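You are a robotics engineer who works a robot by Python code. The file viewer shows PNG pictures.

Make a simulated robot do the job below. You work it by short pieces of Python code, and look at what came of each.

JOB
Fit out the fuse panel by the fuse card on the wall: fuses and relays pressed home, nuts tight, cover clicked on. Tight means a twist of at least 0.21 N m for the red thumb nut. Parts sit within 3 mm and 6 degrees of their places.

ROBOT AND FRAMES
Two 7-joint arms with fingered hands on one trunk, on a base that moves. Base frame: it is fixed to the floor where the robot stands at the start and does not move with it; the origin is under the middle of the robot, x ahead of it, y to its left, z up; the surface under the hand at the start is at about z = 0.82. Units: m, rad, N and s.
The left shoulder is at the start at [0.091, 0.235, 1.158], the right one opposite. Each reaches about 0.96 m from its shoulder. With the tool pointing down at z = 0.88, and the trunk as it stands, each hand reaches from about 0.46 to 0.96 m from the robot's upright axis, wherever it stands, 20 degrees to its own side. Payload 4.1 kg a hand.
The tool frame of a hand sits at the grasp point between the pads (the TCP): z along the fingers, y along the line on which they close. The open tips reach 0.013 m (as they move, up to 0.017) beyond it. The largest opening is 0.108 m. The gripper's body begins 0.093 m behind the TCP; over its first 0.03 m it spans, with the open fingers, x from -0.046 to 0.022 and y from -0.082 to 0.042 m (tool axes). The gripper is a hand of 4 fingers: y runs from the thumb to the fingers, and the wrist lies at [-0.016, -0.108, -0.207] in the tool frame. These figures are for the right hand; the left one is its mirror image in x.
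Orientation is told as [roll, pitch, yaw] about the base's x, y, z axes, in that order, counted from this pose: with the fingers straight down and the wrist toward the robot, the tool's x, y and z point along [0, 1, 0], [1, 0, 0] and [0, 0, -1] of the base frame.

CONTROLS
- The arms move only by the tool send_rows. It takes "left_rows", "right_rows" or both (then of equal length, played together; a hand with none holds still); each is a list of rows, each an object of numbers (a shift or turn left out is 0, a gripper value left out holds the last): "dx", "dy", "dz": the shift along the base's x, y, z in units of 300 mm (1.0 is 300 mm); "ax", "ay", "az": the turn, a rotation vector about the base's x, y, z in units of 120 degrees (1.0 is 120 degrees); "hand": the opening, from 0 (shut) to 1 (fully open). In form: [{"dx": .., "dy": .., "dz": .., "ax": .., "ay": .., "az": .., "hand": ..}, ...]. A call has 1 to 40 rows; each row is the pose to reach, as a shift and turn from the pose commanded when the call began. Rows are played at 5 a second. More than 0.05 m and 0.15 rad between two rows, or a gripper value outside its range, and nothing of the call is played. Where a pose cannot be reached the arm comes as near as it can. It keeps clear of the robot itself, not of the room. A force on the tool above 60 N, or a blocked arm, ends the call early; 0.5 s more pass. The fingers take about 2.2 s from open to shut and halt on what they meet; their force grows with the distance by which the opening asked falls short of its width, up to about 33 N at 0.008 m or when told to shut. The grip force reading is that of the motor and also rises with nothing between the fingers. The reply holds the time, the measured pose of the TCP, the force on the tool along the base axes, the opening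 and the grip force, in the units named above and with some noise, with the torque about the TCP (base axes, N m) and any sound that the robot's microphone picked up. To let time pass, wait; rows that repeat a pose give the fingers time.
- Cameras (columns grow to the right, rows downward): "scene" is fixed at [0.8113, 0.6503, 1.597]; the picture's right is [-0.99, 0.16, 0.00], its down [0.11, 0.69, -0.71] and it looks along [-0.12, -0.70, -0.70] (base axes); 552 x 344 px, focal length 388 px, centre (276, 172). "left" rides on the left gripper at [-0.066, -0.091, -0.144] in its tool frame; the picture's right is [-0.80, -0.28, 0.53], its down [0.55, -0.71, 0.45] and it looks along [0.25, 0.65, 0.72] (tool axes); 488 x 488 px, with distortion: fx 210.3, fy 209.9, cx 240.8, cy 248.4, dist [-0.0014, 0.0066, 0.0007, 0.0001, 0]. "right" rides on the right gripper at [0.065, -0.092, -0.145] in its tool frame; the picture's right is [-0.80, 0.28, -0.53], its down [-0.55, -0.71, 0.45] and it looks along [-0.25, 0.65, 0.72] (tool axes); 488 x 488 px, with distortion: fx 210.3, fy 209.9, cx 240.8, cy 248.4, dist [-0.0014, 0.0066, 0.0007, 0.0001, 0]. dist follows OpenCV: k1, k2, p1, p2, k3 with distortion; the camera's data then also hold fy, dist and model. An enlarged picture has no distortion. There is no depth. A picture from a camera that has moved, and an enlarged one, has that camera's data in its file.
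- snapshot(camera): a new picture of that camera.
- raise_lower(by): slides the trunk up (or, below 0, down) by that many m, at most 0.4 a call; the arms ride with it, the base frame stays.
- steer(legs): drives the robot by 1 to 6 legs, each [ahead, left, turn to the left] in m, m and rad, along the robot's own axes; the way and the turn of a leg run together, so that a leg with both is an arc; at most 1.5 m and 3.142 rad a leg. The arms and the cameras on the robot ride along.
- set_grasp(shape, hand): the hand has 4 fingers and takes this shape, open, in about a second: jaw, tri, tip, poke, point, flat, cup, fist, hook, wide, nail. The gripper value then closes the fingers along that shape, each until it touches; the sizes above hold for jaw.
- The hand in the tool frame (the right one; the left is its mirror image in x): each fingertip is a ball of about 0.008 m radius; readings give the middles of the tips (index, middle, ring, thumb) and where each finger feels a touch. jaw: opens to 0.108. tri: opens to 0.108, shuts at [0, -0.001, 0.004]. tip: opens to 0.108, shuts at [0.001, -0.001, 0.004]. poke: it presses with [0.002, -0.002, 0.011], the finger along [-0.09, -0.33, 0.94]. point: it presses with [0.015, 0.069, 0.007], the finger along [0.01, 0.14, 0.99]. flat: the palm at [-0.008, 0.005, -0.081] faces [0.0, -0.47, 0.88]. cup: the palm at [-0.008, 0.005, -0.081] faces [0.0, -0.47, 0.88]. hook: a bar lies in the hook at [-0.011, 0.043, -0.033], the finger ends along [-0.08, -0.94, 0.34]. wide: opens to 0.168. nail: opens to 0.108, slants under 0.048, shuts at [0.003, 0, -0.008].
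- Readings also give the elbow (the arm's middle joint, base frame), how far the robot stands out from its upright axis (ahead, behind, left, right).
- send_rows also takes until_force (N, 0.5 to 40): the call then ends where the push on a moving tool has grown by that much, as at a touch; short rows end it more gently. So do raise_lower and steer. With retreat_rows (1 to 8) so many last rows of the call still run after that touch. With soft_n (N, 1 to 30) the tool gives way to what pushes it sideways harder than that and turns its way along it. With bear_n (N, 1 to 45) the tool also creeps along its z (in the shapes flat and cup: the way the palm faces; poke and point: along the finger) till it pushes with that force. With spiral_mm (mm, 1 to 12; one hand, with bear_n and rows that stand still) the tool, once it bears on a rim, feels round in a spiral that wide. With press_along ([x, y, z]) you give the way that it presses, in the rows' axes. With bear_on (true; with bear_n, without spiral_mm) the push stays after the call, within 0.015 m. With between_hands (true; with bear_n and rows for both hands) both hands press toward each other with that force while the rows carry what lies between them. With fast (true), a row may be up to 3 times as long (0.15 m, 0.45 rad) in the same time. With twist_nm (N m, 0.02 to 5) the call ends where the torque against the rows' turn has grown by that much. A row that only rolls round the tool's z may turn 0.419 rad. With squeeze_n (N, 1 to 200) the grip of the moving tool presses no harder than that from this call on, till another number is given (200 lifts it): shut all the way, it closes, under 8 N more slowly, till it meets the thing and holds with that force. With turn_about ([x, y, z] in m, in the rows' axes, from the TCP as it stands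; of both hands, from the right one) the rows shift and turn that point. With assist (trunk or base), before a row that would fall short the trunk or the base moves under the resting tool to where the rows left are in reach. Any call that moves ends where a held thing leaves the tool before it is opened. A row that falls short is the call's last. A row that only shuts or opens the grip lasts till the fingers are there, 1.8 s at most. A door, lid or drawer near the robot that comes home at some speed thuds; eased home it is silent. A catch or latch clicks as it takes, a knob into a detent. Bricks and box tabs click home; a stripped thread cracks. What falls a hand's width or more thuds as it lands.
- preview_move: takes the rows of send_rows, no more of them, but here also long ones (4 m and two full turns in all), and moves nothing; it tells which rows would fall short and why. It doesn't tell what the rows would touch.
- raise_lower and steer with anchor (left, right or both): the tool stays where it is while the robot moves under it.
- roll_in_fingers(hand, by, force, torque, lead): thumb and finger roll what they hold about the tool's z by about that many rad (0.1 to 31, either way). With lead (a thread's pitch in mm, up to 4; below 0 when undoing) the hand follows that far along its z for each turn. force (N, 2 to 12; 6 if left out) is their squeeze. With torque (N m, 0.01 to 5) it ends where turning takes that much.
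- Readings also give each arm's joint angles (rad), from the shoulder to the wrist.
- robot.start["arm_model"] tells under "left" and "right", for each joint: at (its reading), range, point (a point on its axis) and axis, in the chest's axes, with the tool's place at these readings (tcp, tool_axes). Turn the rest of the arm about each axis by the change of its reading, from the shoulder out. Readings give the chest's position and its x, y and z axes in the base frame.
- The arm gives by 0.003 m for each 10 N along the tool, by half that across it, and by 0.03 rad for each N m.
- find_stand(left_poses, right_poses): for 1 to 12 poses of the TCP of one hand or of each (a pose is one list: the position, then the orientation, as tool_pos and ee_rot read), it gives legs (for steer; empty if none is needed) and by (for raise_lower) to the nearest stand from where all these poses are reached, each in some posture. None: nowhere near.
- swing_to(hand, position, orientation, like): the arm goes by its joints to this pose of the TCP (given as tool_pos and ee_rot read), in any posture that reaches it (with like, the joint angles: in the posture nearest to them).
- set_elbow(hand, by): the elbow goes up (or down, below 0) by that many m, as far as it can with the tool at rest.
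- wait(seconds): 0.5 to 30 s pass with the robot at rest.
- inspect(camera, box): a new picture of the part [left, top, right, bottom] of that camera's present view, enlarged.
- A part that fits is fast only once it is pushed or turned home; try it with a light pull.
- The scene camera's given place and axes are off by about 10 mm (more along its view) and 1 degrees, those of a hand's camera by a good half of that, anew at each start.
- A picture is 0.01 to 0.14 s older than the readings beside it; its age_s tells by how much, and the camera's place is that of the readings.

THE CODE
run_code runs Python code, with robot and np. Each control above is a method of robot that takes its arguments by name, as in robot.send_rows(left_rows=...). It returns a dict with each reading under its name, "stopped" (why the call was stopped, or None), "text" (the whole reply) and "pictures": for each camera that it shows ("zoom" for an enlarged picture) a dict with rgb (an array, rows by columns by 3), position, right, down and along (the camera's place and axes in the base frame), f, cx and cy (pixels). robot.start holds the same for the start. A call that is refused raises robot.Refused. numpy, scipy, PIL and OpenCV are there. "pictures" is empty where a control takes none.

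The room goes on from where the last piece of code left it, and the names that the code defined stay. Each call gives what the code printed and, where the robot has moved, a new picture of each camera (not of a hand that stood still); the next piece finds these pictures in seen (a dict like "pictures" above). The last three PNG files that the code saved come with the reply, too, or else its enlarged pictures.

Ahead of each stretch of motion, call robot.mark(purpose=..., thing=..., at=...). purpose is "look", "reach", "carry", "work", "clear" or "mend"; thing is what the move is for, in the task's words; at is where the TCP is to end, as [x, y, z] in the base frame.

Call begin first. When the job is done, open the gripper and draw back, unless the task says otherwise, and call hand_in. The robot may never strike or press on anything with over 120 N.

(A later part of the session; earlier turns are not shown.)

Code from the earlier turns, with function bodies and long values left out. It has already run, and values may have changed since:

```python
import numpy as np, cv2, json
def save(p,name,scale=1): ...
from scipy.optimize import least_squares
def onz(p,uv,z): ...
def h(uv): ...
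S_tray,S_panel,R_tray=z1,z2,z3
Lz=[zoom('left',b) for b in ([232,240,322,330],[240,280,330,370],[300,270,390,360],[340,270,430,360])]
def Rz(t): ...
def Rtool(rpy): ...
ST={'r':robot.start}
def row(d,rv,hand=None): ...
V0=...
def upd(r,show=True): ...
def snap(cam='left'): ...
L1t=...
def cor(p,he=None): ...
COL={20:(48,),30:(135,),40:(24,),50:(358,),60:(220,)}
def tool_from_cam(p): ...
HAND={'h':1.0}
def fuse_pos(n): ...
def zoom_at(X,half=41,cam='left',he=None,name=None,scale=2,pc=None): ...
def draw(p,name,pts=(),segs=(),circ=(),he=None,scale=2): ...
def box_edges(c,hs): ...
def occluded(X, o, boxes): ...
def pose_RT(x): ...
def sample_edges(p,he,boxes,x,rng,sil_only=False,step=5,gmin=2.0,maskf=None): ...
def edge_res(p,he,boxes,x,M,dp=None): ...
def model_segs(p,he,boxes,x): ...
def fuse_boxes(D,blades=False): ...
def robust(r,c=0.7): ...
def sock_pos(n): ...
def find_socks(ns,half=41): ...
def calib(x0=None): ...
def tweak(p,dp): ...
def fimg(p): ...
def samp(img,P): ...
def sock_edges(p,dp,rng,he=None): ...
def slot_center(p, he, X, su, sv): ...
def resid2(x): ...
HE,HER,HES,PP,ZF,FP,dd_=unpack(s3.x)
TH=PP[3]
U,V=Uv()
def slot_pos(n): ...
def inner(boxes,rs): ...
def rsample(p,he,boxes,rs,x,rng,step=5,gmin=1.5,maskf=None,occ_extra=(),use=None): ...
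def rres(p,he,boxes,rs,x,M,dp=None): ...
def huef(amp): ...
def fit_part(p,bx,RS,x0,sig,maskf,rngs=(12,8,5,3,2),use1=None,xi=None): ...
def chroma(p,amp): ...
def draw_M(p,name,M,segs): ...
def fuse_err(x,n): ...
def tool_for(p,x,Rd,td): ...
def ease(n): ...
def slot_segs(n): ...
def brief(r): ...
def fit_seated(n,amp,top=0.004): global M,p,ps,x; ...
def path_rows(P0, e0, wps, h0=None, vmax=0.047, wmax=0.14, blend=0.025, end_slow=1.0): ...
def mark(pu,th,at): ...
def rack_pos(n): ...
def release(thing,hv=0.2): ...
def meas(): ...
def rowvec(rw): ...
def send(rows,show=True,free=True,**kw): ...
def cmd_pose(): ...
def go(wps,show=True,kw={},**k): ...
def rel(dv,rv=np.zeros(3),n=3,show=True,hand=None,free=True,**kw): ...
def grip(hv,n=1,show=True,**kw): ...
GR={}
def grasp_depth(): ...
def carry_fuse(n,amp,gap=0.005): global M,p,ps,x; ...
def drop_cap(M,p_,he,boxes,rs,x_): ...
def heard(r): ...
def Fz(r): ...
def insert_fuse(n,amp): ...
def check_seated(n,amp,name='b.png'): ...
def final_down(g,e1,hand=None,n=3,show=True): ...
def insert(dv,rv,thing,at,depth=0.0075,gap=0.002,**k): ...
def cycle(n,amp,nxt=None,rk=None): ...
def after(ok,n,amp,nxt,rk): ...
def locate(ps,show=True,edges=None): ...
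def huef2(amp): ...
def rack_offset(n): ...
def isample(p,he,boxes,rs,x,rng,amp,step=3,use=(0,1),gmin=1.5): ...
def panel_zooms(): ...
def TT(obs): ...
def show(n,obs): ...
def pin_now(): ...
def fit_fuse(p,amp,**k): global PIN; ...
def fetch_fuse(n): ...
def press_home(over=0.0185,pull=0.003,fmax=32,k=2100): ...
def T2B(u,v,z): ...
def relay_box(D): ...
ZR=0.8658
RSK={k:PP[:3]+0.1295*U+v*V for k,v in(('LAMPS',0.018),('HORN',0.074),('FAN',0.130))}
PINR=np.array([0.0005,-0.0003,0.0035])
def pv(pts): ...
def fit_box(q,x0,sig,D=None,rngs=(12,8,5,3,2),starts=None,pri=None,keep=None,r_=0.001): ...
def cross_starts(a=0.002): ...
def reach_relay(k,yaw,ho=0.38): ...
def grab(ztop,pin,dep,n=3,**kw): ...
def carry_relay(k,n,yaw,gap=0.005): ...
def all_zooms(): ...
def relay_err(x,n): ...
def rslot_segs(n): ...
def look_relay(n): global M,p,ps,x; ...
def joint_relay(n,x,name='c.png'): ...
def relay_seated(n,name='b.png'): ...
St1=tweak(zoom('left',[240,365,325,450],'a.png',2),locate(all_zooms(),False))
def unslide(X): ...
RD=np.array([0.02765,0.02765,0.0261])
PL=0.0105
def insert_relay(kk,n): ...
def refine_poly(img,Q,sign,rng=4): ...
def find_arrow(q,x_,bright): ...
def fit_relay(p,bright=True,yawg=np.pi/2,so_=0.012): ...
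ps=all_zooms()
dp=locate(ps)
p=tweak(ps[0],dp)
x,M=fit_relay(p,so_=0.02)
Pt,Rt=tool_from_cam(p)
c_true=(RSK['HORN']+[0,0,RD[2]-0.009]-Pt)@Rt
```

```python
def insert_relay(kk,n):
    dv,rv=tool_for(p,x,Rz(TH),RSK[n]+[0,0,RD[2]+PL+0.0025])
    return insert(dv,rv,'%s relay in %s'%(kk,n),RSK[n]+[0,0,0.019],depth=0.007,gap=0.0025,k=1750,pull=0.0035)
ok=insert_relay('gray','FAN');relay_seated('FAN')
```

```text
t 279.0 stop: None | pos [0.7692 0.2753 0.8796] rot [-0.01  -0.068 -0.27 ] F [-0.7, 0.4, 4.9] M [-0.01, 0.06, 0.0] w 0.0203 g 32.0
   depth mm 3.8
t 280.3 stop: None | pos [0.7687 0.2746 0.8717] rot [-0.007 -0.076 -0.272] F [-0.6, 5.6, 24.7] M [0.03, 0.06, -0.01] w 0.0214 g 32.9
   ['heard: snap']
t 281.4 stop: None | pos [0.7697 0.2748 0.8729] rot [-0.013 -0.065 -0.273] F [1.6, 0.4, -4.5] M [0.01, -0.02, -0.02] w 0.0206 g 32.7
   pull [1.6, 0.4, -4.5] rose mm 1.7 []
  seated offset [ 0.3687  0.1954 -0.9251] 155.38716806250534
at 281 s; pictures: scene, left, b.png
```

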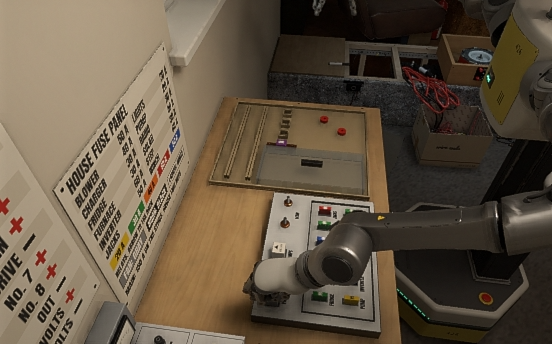

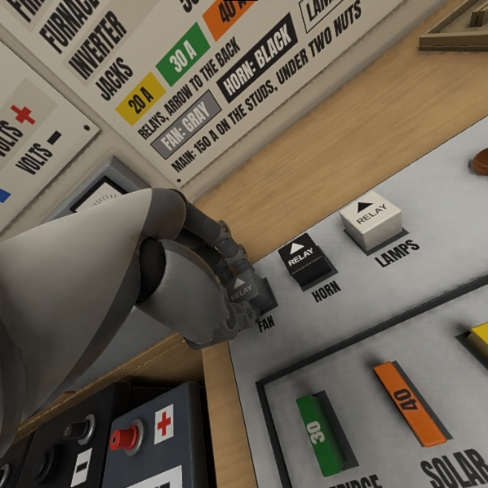

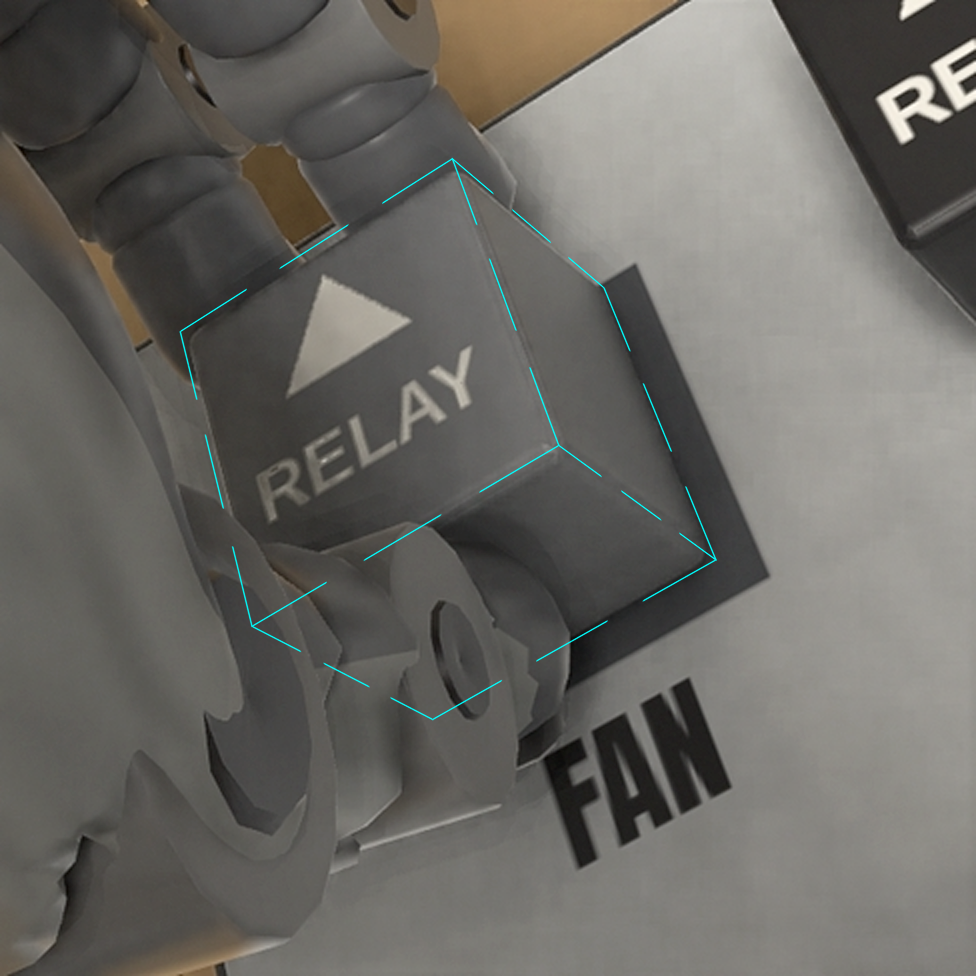

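```python
Sst=zoom_at(PP[:3]+0.128*U-0.09*V+[0,0,0.012],29,'scene',name='a.png')
Sm=zoom_at(T2B(0.711,-0.034,0.845),29,'scene',name='b.png')
Rm_=zoom_at(T2B(0.711,-0.034,0.845),41,'right',name='c.png')
```

```text
at 281 s; pictures: a.png, b.png, c.png
```

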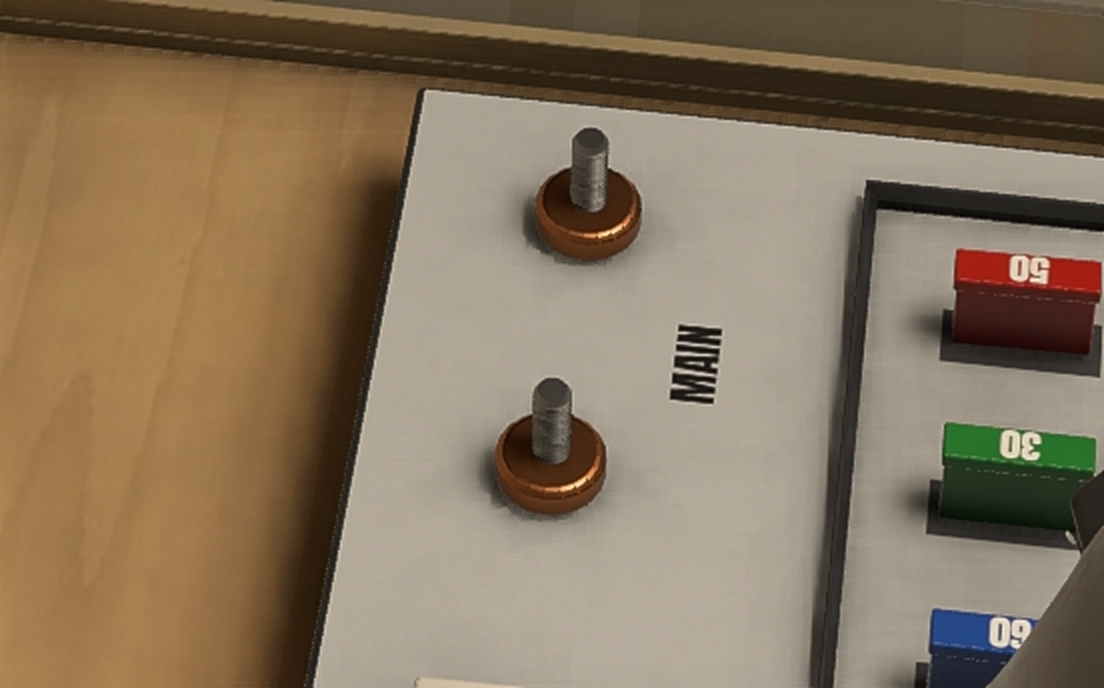

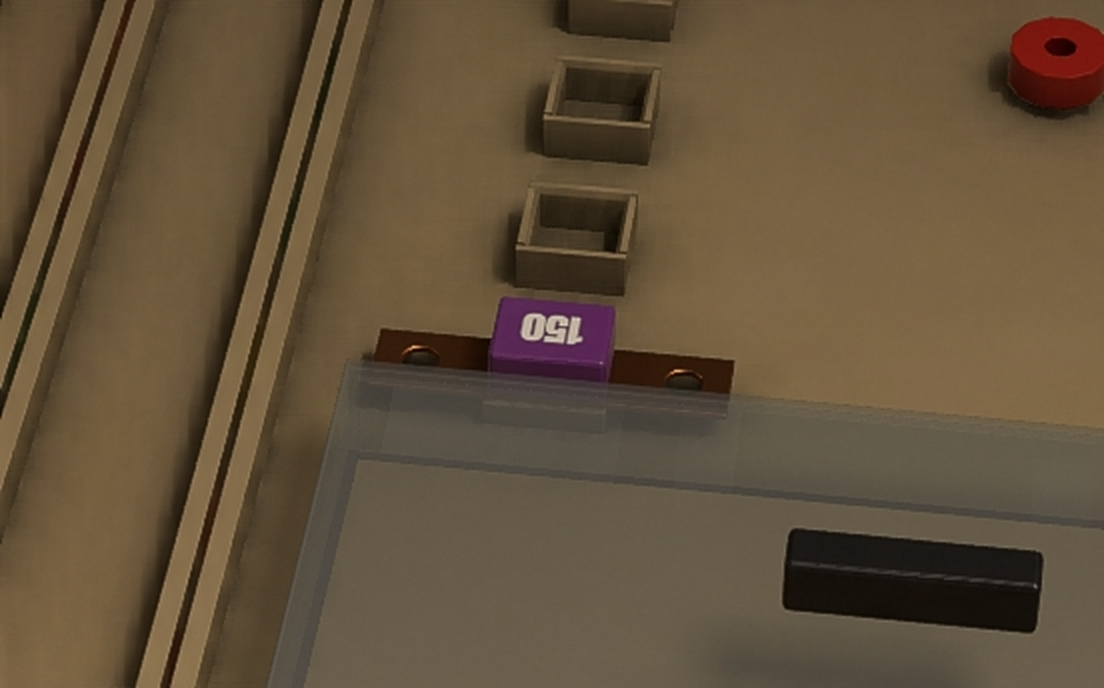

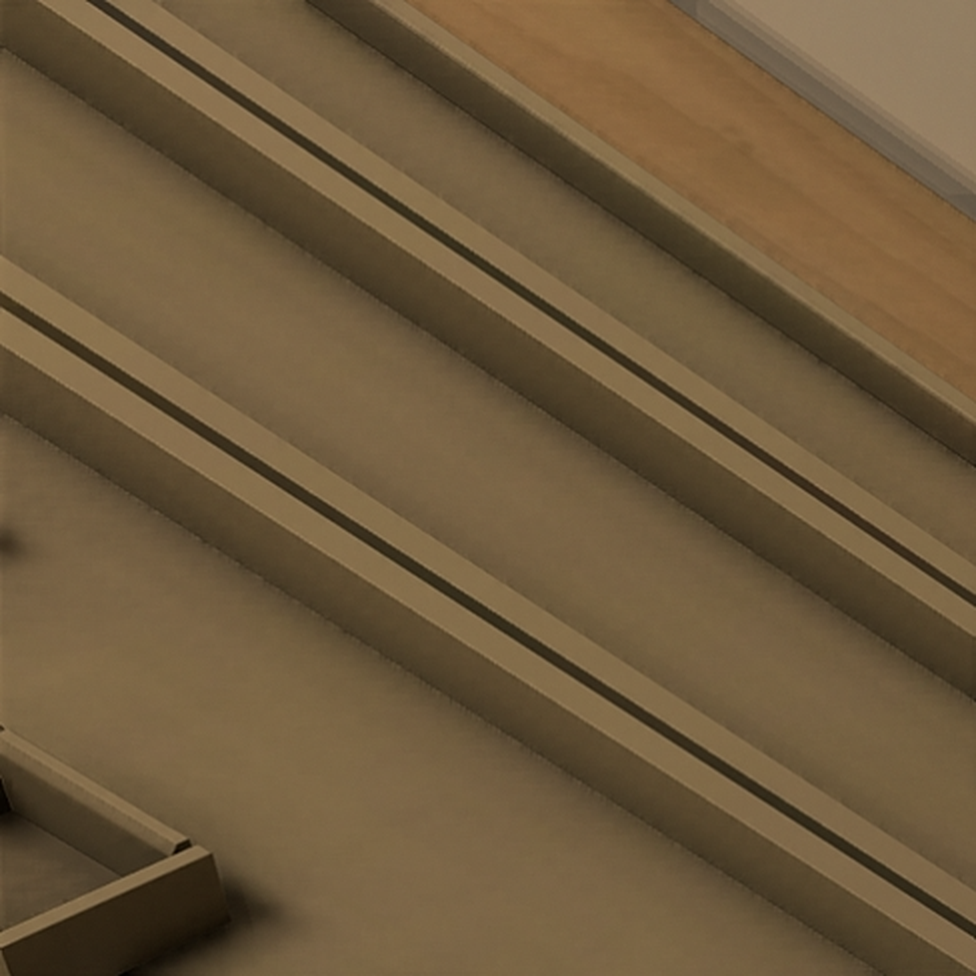

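```python
save(V0['L'][1],'a.png',2);save(L1t[2],'b.png',2);Sn_=zoom_at(T2B(0.56,-0.165,0.835),29,'scene',name='c.png')
```

```text
at 281 s; pictures: a.png, b.png, c.png
```

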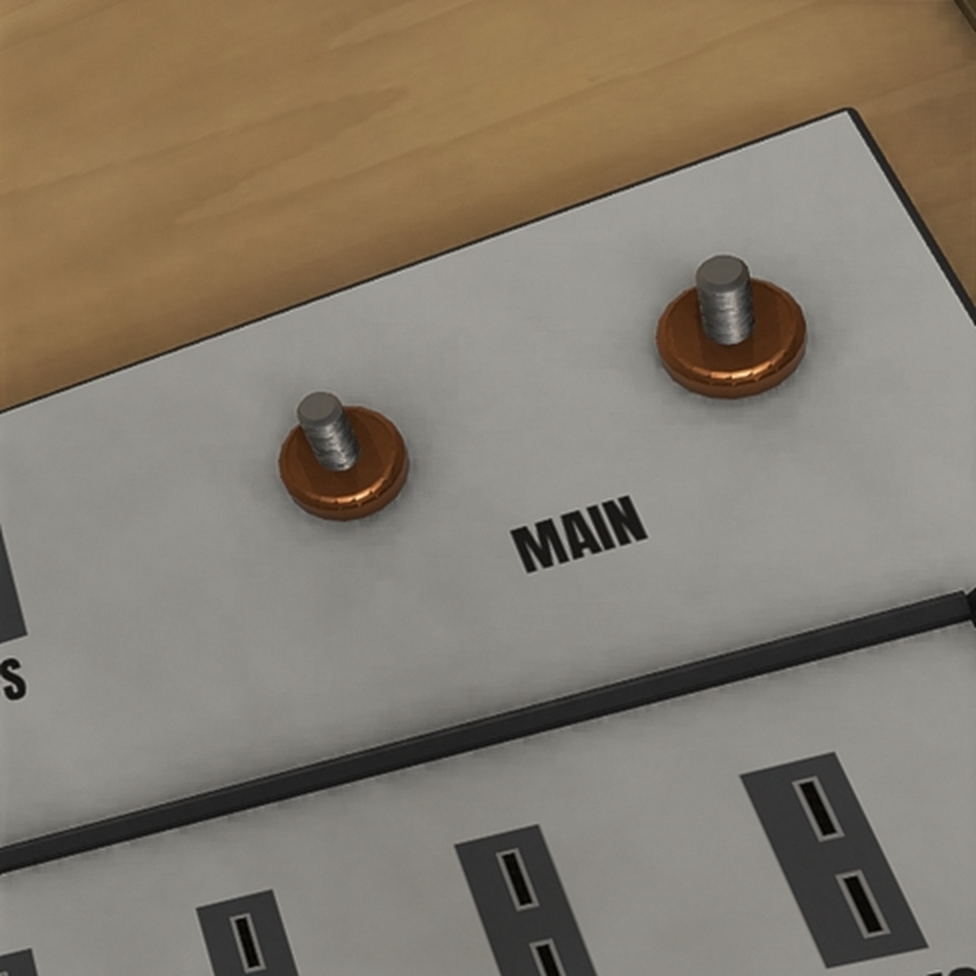

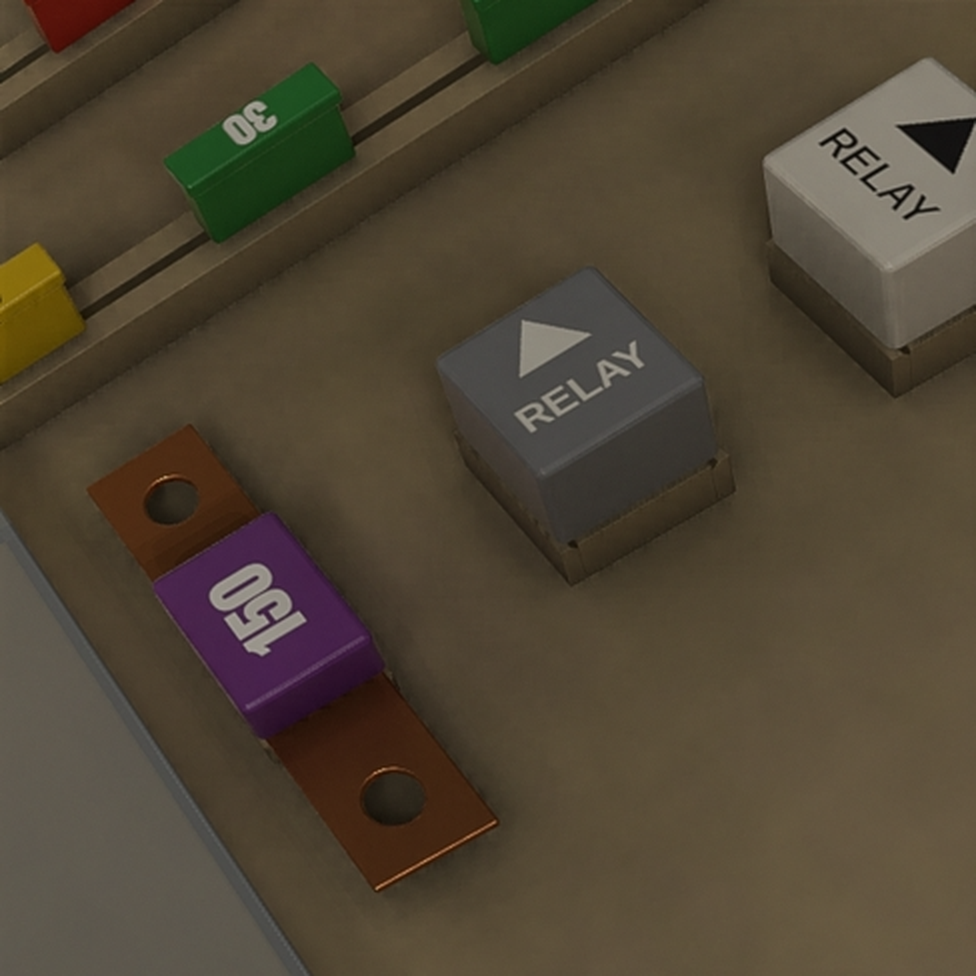

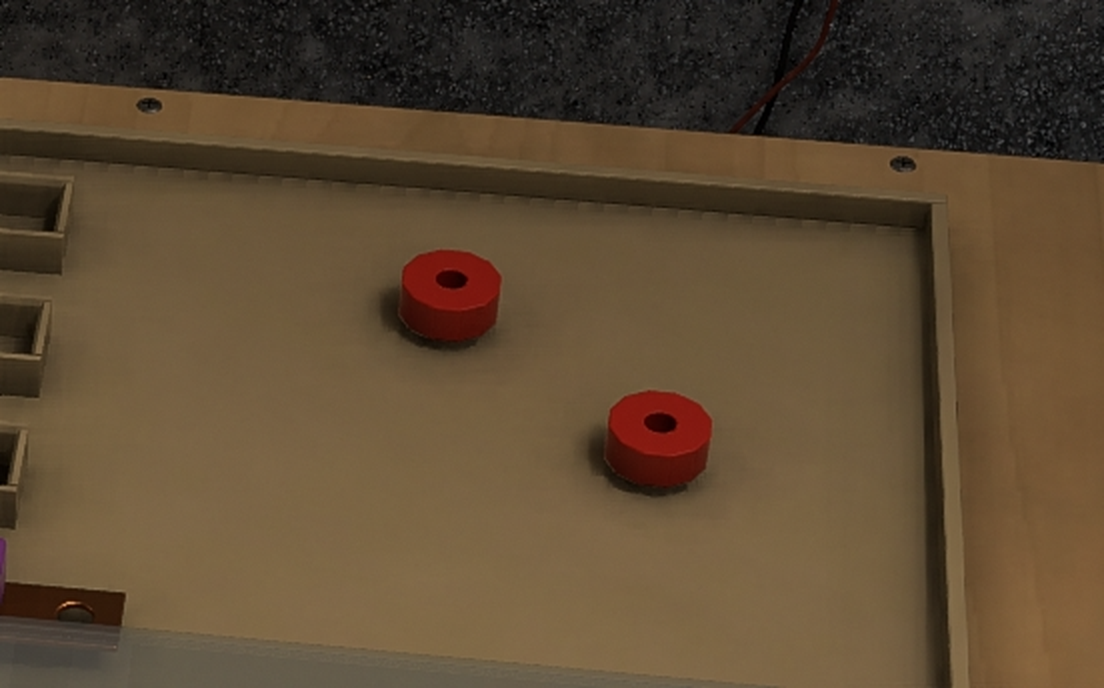

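```python
Lst=tweak(V0['L'][1],locate(Lz,False));La=L1t[2];Ra=V0['R'][3]
def showP(n,obs):
    X,e=TT(obs);print(n,np.round((X-PP[:3])@Rz(TH)*1000,2),'miss %.1f'%(e*1000));return X
sA=showP('stud right top',[(Sst,HES,[590,139]),(Lst,HE,[722,270])])
sB=showP('stud left top',[(Sst,HES,[552.5,389]),(Lst,HE,[319.5,406]),(St1,HE,[283,522])])
showP('pad right top',[(Sst,HES,[589,200]),(Lst,HE,[730,326])]);showP('pad left top',[(Sst,HES,[551,450]),(Lst,HE,[341,453]),(St1,HE,[460,516])])
def width(p_,he,X,npx): return npx/2*((X-p_['position'])@np.array(p_['along']))/p_['f']*1000
print('stud d',width(Sst,HES,sB,39),'pad d',width(Sst,HES,sB,111))
for n,a,b,c in(('top BL',[154,584],[412,195],[489,362]),('top BR',[272,512],[514,297],[499,298]),('top FR',[372,635],[372,404],[615,306]),('top FL',[245,708],[263,298],[609,370])):
    show(n,[(La,HE,a),(Ra,HER,b),(Sm,HES,c)])
show('plate BR',[(La,HE,[191,424]),(Ra,HER,[625,222]),(Sm,HES,[381,329])]);show('plate FR',[(La,HE,[498,820]),(Ra,HER,[183,563]),(Sm,HES,[734,361])])
show('plate BL',[(La,HE,[87,489]),(Ra,HER,[537,135])]);show('plate FL',[(La,HE,[377,888]),(Ra,HER,[76,462])])
show('hole B',[(La,HE,[171.5,499]),(Ra,HER,[532,215])]);Xh=show('hole F',[(La,HE,[393,796]),(Ra,HER,[197,462])]);print('hole d',width(La,HE,Xh,67))
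n1=show('nut1',[(Sn_,HES,[451,279]),(R_tray,HER,[484,668])]);n2=show('nut2',[(Sn_,HES,[660,422]),(R_tray,HER,[283,714])]);print('nut d',width(Sn_,HES,n1,100),width(Sn_,HES,n1,32))
print('cover BR now',onz(cor(Sm,HES),h([346,359]),0.856)@Rz(TH),onz(cor(Sm,HES),h([1100,425]),0.856)@Rz(TH))
print('tray floor',onz(cor(Sn_,HES),h([931,200]),0.835)@Rz(TH))
show('holder foot',[(Sm,HES,[624,294]),(La,HE,[575,585])])
save(V0['R'][6],'a.png',2);save(L1t[4],'b.png',2)
```

```text
stud right top [ 125.57 -134.     27.32] miss 0.1
stud left top [125.4  -66.12  27.6 ] miss 0.2
pad right top [ 125.4  -134.03    7.79] miss 0.2
pad left top [125.52 -66.26   7.62] miss 0.1
stud d 7.720106230731419 pad d 21.9726100413125
top BL [726.5 -22.9 847.7] miss 1.0
top BR [726.3 -45.9 848.9] miss 0.1
top FR [696.9 -46.  849.9] miss 0.6
top FL [696.8 -23.  849. ] miss 1.8
plate BR [757.1 -45.1 835.9] miss 0.3
plate FR [666.  -45.2 835.7] miss 0.7
plate BL [757.8 -23.7 835.1] miss 0.1
plate FL [666.  -24.1 836.1] miss 0.1
hole B [745.7 -34.6 836.4] miss 0.0
hole F [678.1 -34.5 835.8] miss 0.0
hole d 10.900733091017804
nut1 [ 589.3 -182.2  841.3] miss 0.4
nut2 [ 531.4 -126.9  841.2] miss 0.4
nut d 27.263911539100583 8.724451692512186
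cover BR now [[ 0.7598 -0.0088  0.856 ]] [[ 0.5723 -0.0094  0.856 ]]
tray floor [[ 0.456 -0.246  0.835]]
holder foot [697.5 -78.4 826.6] miss 0.2
at 281 s; pictures: a.png, b.png
```

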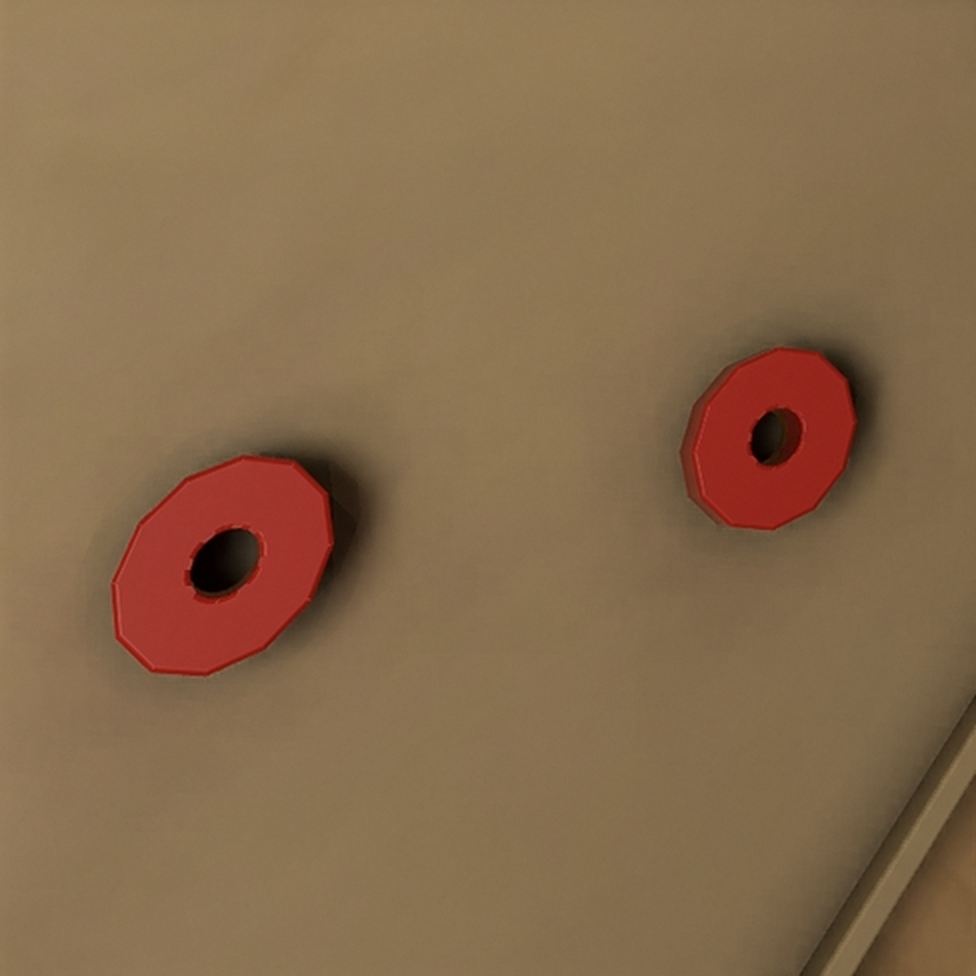

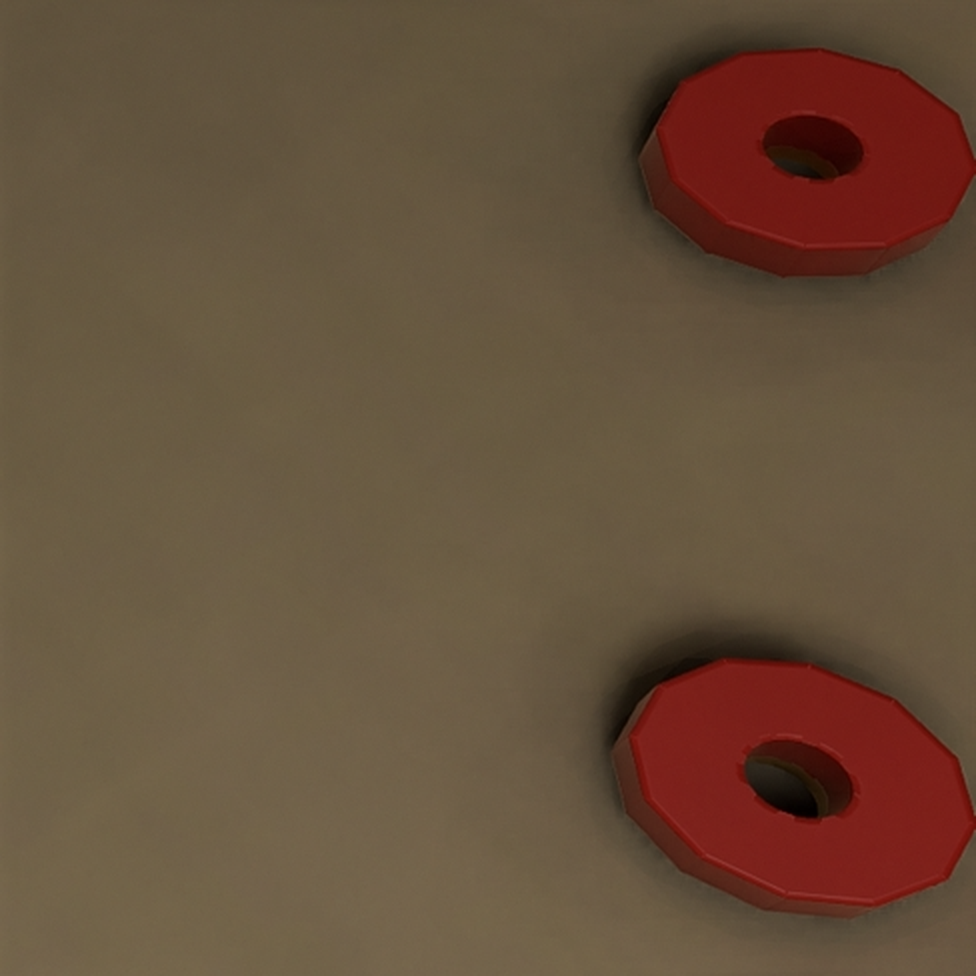

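```python
MAINP=T2B(0.7117,-0.0345,0.8495);STUD={'R':PP[:3]+0.1255*U-0.134*V+[0,0,0.0275],'L':PP[:3]+0.1255*U-0.066*V+[0,0,0.0275]}
release('gray relay in FAN',0.36)
P,e=cmd_pose();go([(np.array([P[0],P[1],0.925]),e,0.5)],show=False)
mark('reach','150 A main fuse',MAINP)
r=upd(robot.set_grasp(shape='tip',hand='left'));HAND['h']=1.0;print(r['left_fingertips'])
e1=np.array([0,-0.05,TH]);g=MAINP+[0,0,-0.0045]-Rtool(e1)@[0,-0.0003,0.0035]
r=go([(np.array([g[0],g[1],0.92]),e1,0.39),(g+[0,0,0.03],e1,0.39)]);print(r['left_fingertips'])
q=zoom_at(MAINP+[0,0,-0.008],62,name='a.png');Sq=zoom_at(MAINP+[0,0,0.02],29,'scene',name='b.png')
```

```text
t 285.5 stop: None | pos [0.7697 0.2749 0.9255] rot [-0.01  -0.066 -0.272] F [0.5, 0.2, -0.7] M [-0.01, -0.02, -0.03] w 0.1028 g 0.1
[[0.0001, 0.0605, 0.0035], [0.0101, -0.0038, -0.0457], [0.0273, -0.0076, -0.06], [0.0067, -0.061, 0.0018]]
t 290.0 stop: None | pos [ 0.6736 -0.2235  0.8775] rot [-0.001 -0.049 -0.273] F [-0.1, -0.1, 0.0] M [-0.01, 0.01, -0.01] w 0.0574 g 0.0
  rows 16 err mm [-2.74  0.08 -1.18] rot [ 0.0004  0.0015 -0.0005]
[[-0.0005, 0.0376, 0.0038], [0.0102, -0.0042, -0.0513], [0.0273, -0.0076, -0.06], [0.0012, -0.0297, 0.0029]]
at 290 s; pictures: scene, left, a.png, b.png
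```

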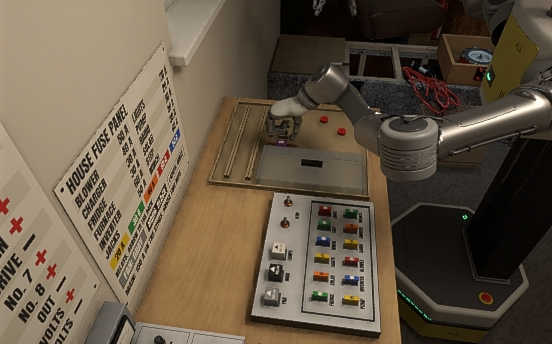

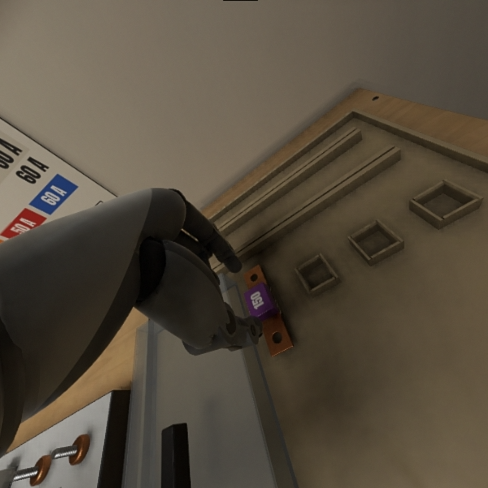

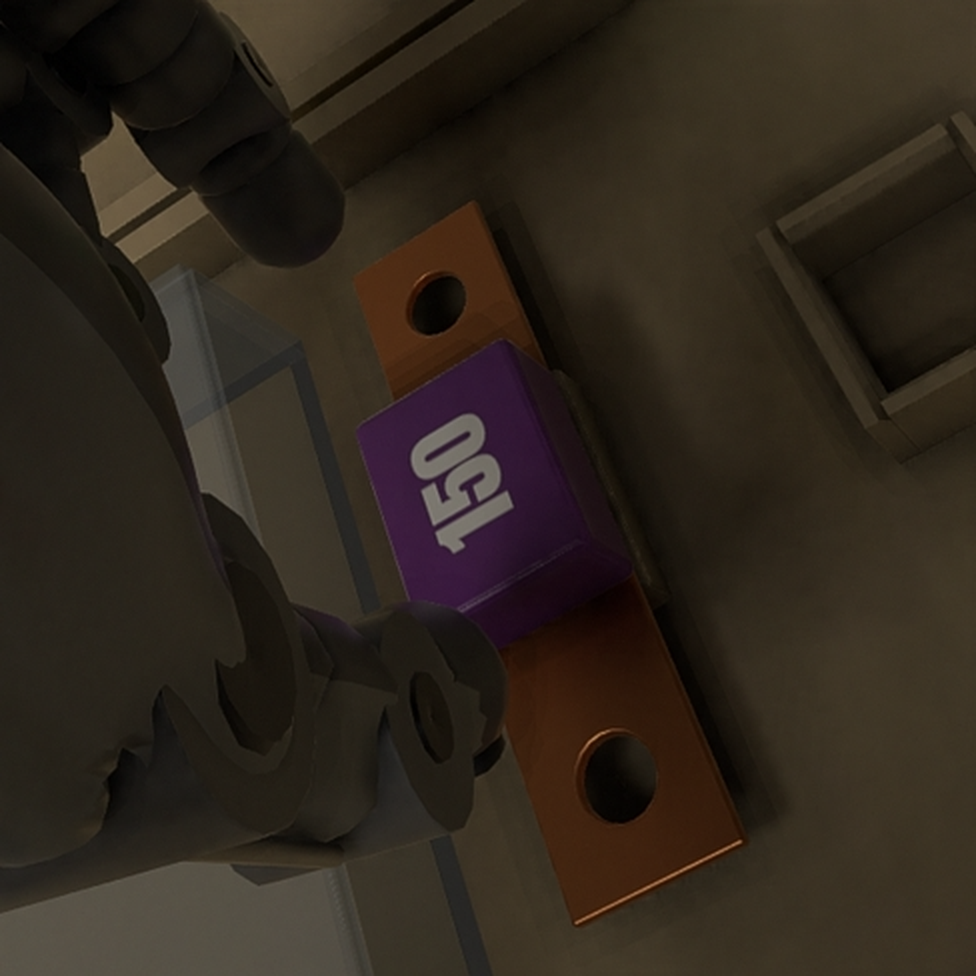

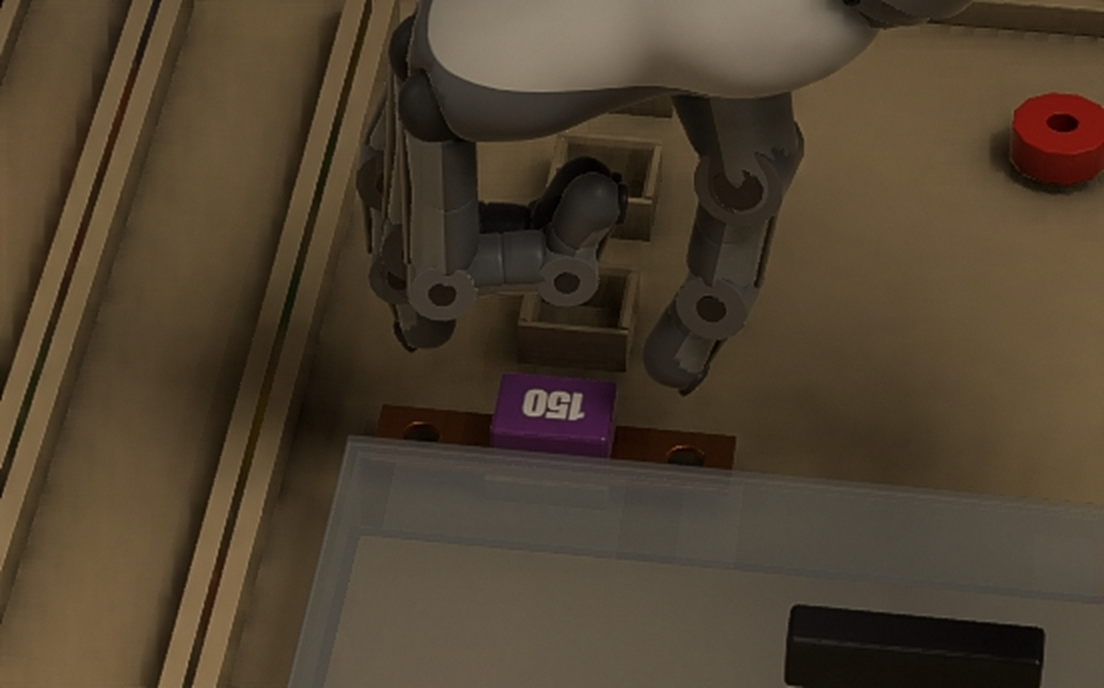

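```python
def main_boxes(D): return [((0,0,-D[2]/2),(D[0]/2,D[1]/2,D[2]/2)),((0,0,-D[5]-0.001),(D[3]/2,D[4]/2,0.001))]
MD=np.array([0.030,0.024,0.0155,0.092,0.022,0.0135]);MR=[0.0012,0.0004]
vws=[(q,HE),(La,HE),(Ra,HER),(Sm,HES)];off=np.zeros((4,3));x_=np.r_[MAINP,0,0,TH]
for rng in(12,8,5,3,2):
    Ms=[rsample(a,he,main_boxes(MD),MR,x_+np.r_[o_,0,0,0],rng,step=4,gmin=1.5) for (a,he),o_ in zip(vws,off)]
    def f(y):
        oo=y[10:].reshape(-1,3)
        return np.concatenate([robust(rres(a,he,main_boxes(y[4:10]),MR,np.r_[y[:3]+o_,0,0,y[3]],M_),max(0.7,rng/3)) for (a,he),M_,o_ in zip(vws,Ms,oo)]+[(oo/np.array([[0.001],[0.0003],[0.0003],[0.0002]])).ravel()])
    so=least_squares(f,np.r_[x_[:3],x_[5],MD,off.ravel()],x_scale=0.001);x_=np.r_[so.x[:3],0,0,so.x[3]];MD=so.x[4:10];off=so.x[10:].reshape(-1,3)
print(x_[:3]@Rz(TH)*1000,x_[5]-TH,MD*1000,off@Rz(TH)*1000,np.median(np.abs(so.fun)))
draw_M(q,'a.png',Ms[0],model_segs(q,HE,main_boxes(MD),x_+np.r_[off[0],0,0,0]))
MAINP=x_[:3].copy();oM=off[0].copy()
```

```text
[711.5798 -34.3868 850.3683] -0.0014383607873362791 [29.4414 23.7079 16.1074 90.9972 21.8189 14.0823] [[-1.5061 -0.4006 -0.2514]
 [ 0.297   0.0179  0.0717]
 [ 0.2453 -0.1037  0.158 ]
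 [-0.1809  0.0543 -0.0921]] 0.21060068131018275
at 290 s; pictures: a.png
```

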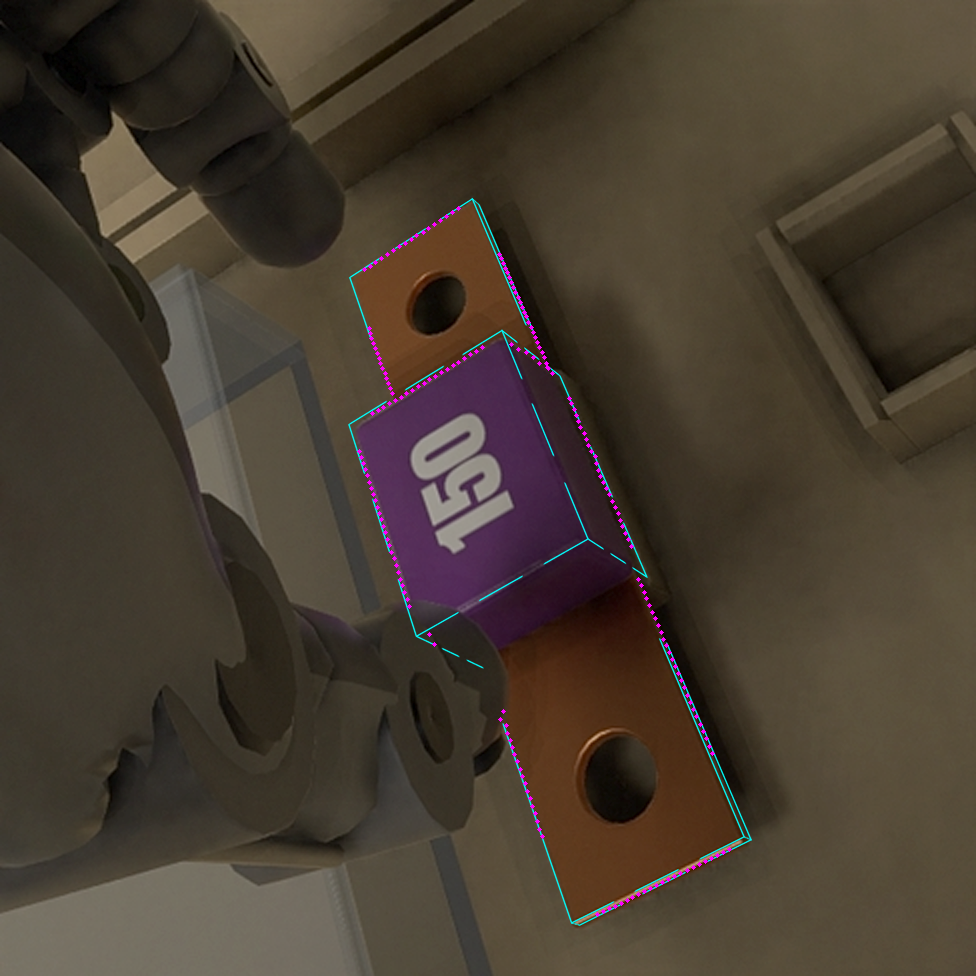

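```python
PINT=np.array([0.0,-0.0003,0.0035])
g=MAINP+[0,0,-0.005]-Rtool(e1)@PINT;GR.update(g=g,e1=e1,o=oM)
Pc,Rc=tool_from_cam(snap());Pm,Rm=meas();dv=0.7*(g+oM-Pc)+0.3*(g-Pm);print(dv@Rz(TH))
r=send([row(dv*[min(1,2*s),min(1,2*s),s],np.zeros(3),0.39) for s in(0.15,0.4,0.65,0.87,1.0)]);print(r['left_fingertips'],(meas()[0]-g)@Rz(TH)*1000)
r=grip(0.0,squeeze_n=14);print(r['left_fingertips'],r.get('left_touch'))
def fit_main(q,x0,sig,pri=None,keep=None):
    bxs=main_boxes(MD);pri=pri or (lambda y:(y-x0)/sig);best=None
    for st in cross_starts(0.0012):
        x_=x0+st
        for rng in(10,6,4,2):
            M_=rsample(q,HE,bxs,MR,x_,rng,step=4,gmin=1.5,maskf=mainmask)
            x_=least_squares(lambda y:np.r_[robust(rres(q,HE,bxs,MR,y,M_),max(0.6,rng/3))*0.5,pri(y)],x_,x_scale=0.001,max_nfev=20).x
        sc=np.exp(-0.5*(rres(q,HE,bxs,MR,x_,M_)/0.6)**2).sum()-0.5*np.sum(pri(x_)**2)
        if best is None or sc>best[0]:best=(sc,x_,M_)
    return best
COL['pur']=(285,);COL['cu']=(22,)
def mainmask(p,m,n,bi):
    c=chroma(p,'pur' if bi==0 else 'cu');a=(m-3*n).round().astype(int);b=(m+3*n).round().astype(int)
    return c[a[1],a[0]]>0.12 and c[b[1],b[0]]<0.8*c[a[1],a[0]]
q=zoom_at(MAINP+[0,0,-0.008]-0.008*U,66);sc,xg,Mg=fit_main(q,np.r_[MAINP,0,0,TH],np.array([.002,.002,.001,.03,.03,.03]))
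Pt,Rt=tool_from_cam(q);print(sc,'centre in tool',(xg[:3]-Pt)@Rt*1000,xg[3:]-[0,0,TH]);draw_M(q,'a.png',Mg,model_segs(q,HE,main_boxes(MD),xg))
```

```text
[ 0.0014  0.0001 -0.0285]
t 291.7 stop: None | pos [ 0.6769 -0.2253  0.8491] rot [-0.001 -0.049 -0.273] F [-0.2, 0.3, 0.9] M [-0.03, 0.02, 0.02] w 0.0416 g 0.1
[[0.0001, 0.0289, 0.0042], [0.0102, -0.0042, -0.0513], [0.0273, -0.0076, -0.06], [0.0022, -0.0288, 0.0027]] [ 1.7393 -0.1249  0.6682]
t 293.2 stop: None | pos [ 0.6768 -0.2253  0.8494] rot [-0.001 -0.049 -0.273] F [0.0, 0.8, 0.7] M [-0.03, 0.04, 0.0] w 0.0265 g 9.3
[[0.0004, 0.0157, 0.0034], [0.0096, -0.004, -0.0553], [0.0261, -0.0063, -0.064], [0.0021, -0.025, 0.0032]] [[-0.0003, 0.0115, 0.0041], None, None, [0.0019, -0.0198, 0.0042]]
Traceback (most recent call last):
  File "code82", line 12, in fit_main
    M_=rsample(q,HE,bxs,MR,x_,rng,step=4,gmin=1.5,maskf=mainmask)
  File "code25", line 35, in rsample
    if maskf is None or maskf(p,m,n,bi):
                        ~~~~~^^^^^^^^^^
  File "code82", line 19, in mainmask
    c=chroma(p,'pur' if bi==0 else 'cu');a=(m-3*n).round().astype(int);b=(m+3*n).round().astype(int)
  File "code27", line 3, in chroma
    key='_c%d'%amp
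        ~~~~~~^~~~
TypeError: %d format: a real number is required, not str
at 293 s; pictures: scene, left, 1054_zoom.png
```

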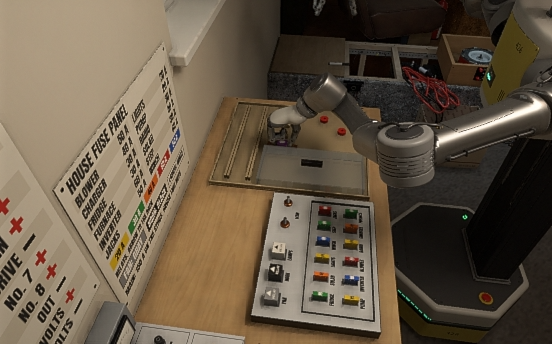

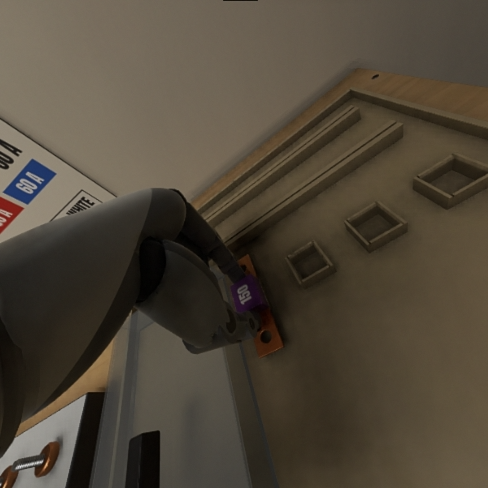

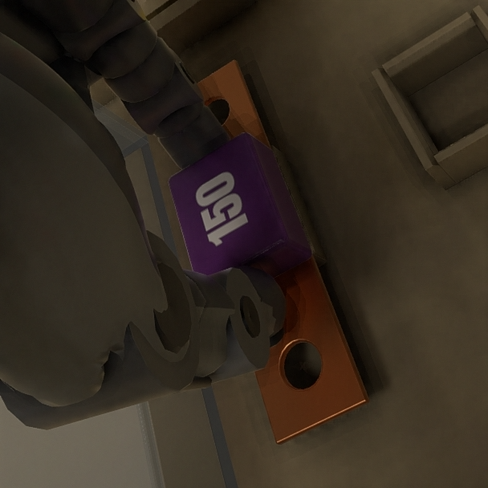

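```python
COL[150]=(285,);COL[1]=(22,)
def mainmask(p,m,n,bi):
    c=chroma(p,150 if bi==0 else 1);a=(m-3*n).round().astype(int);b=(m+3*n).round().astype(int)
    return c[a[1],a[0]]>0.12 and c[b[1],b[0]]<0.8*c[a[1],a[0]]
sc,xg,Mg=fit_main(q,np.r_[MAINP-0.002*U,0,0,TH],np.array([.003,.002,.001,.03,.03,.03]))
Pt,Rt=tool_from_cam(q);print(sc,'centre in tool',(xg[:3]-Pt)@Rt*1000,xg[3:]-[0,0,TH],(xg[:3]-MAINP)@Rz(TH)*1000);draw_M(q,'a.png',Mg,model_segs(q,HE,main_boxes(MD),xg))
Sq=zoom_at(MAINP+[0,0,0.0],29,'scene',name='b.png')
```

```text
119.32789783850286 centre in tool [-1.2741 -4.0743  0.1078] [ 0.015  -0.0583 -0.0252] [-1.4212 -1.1573 -0.3603]
at 293 s; pictures: a.png, b.png
```

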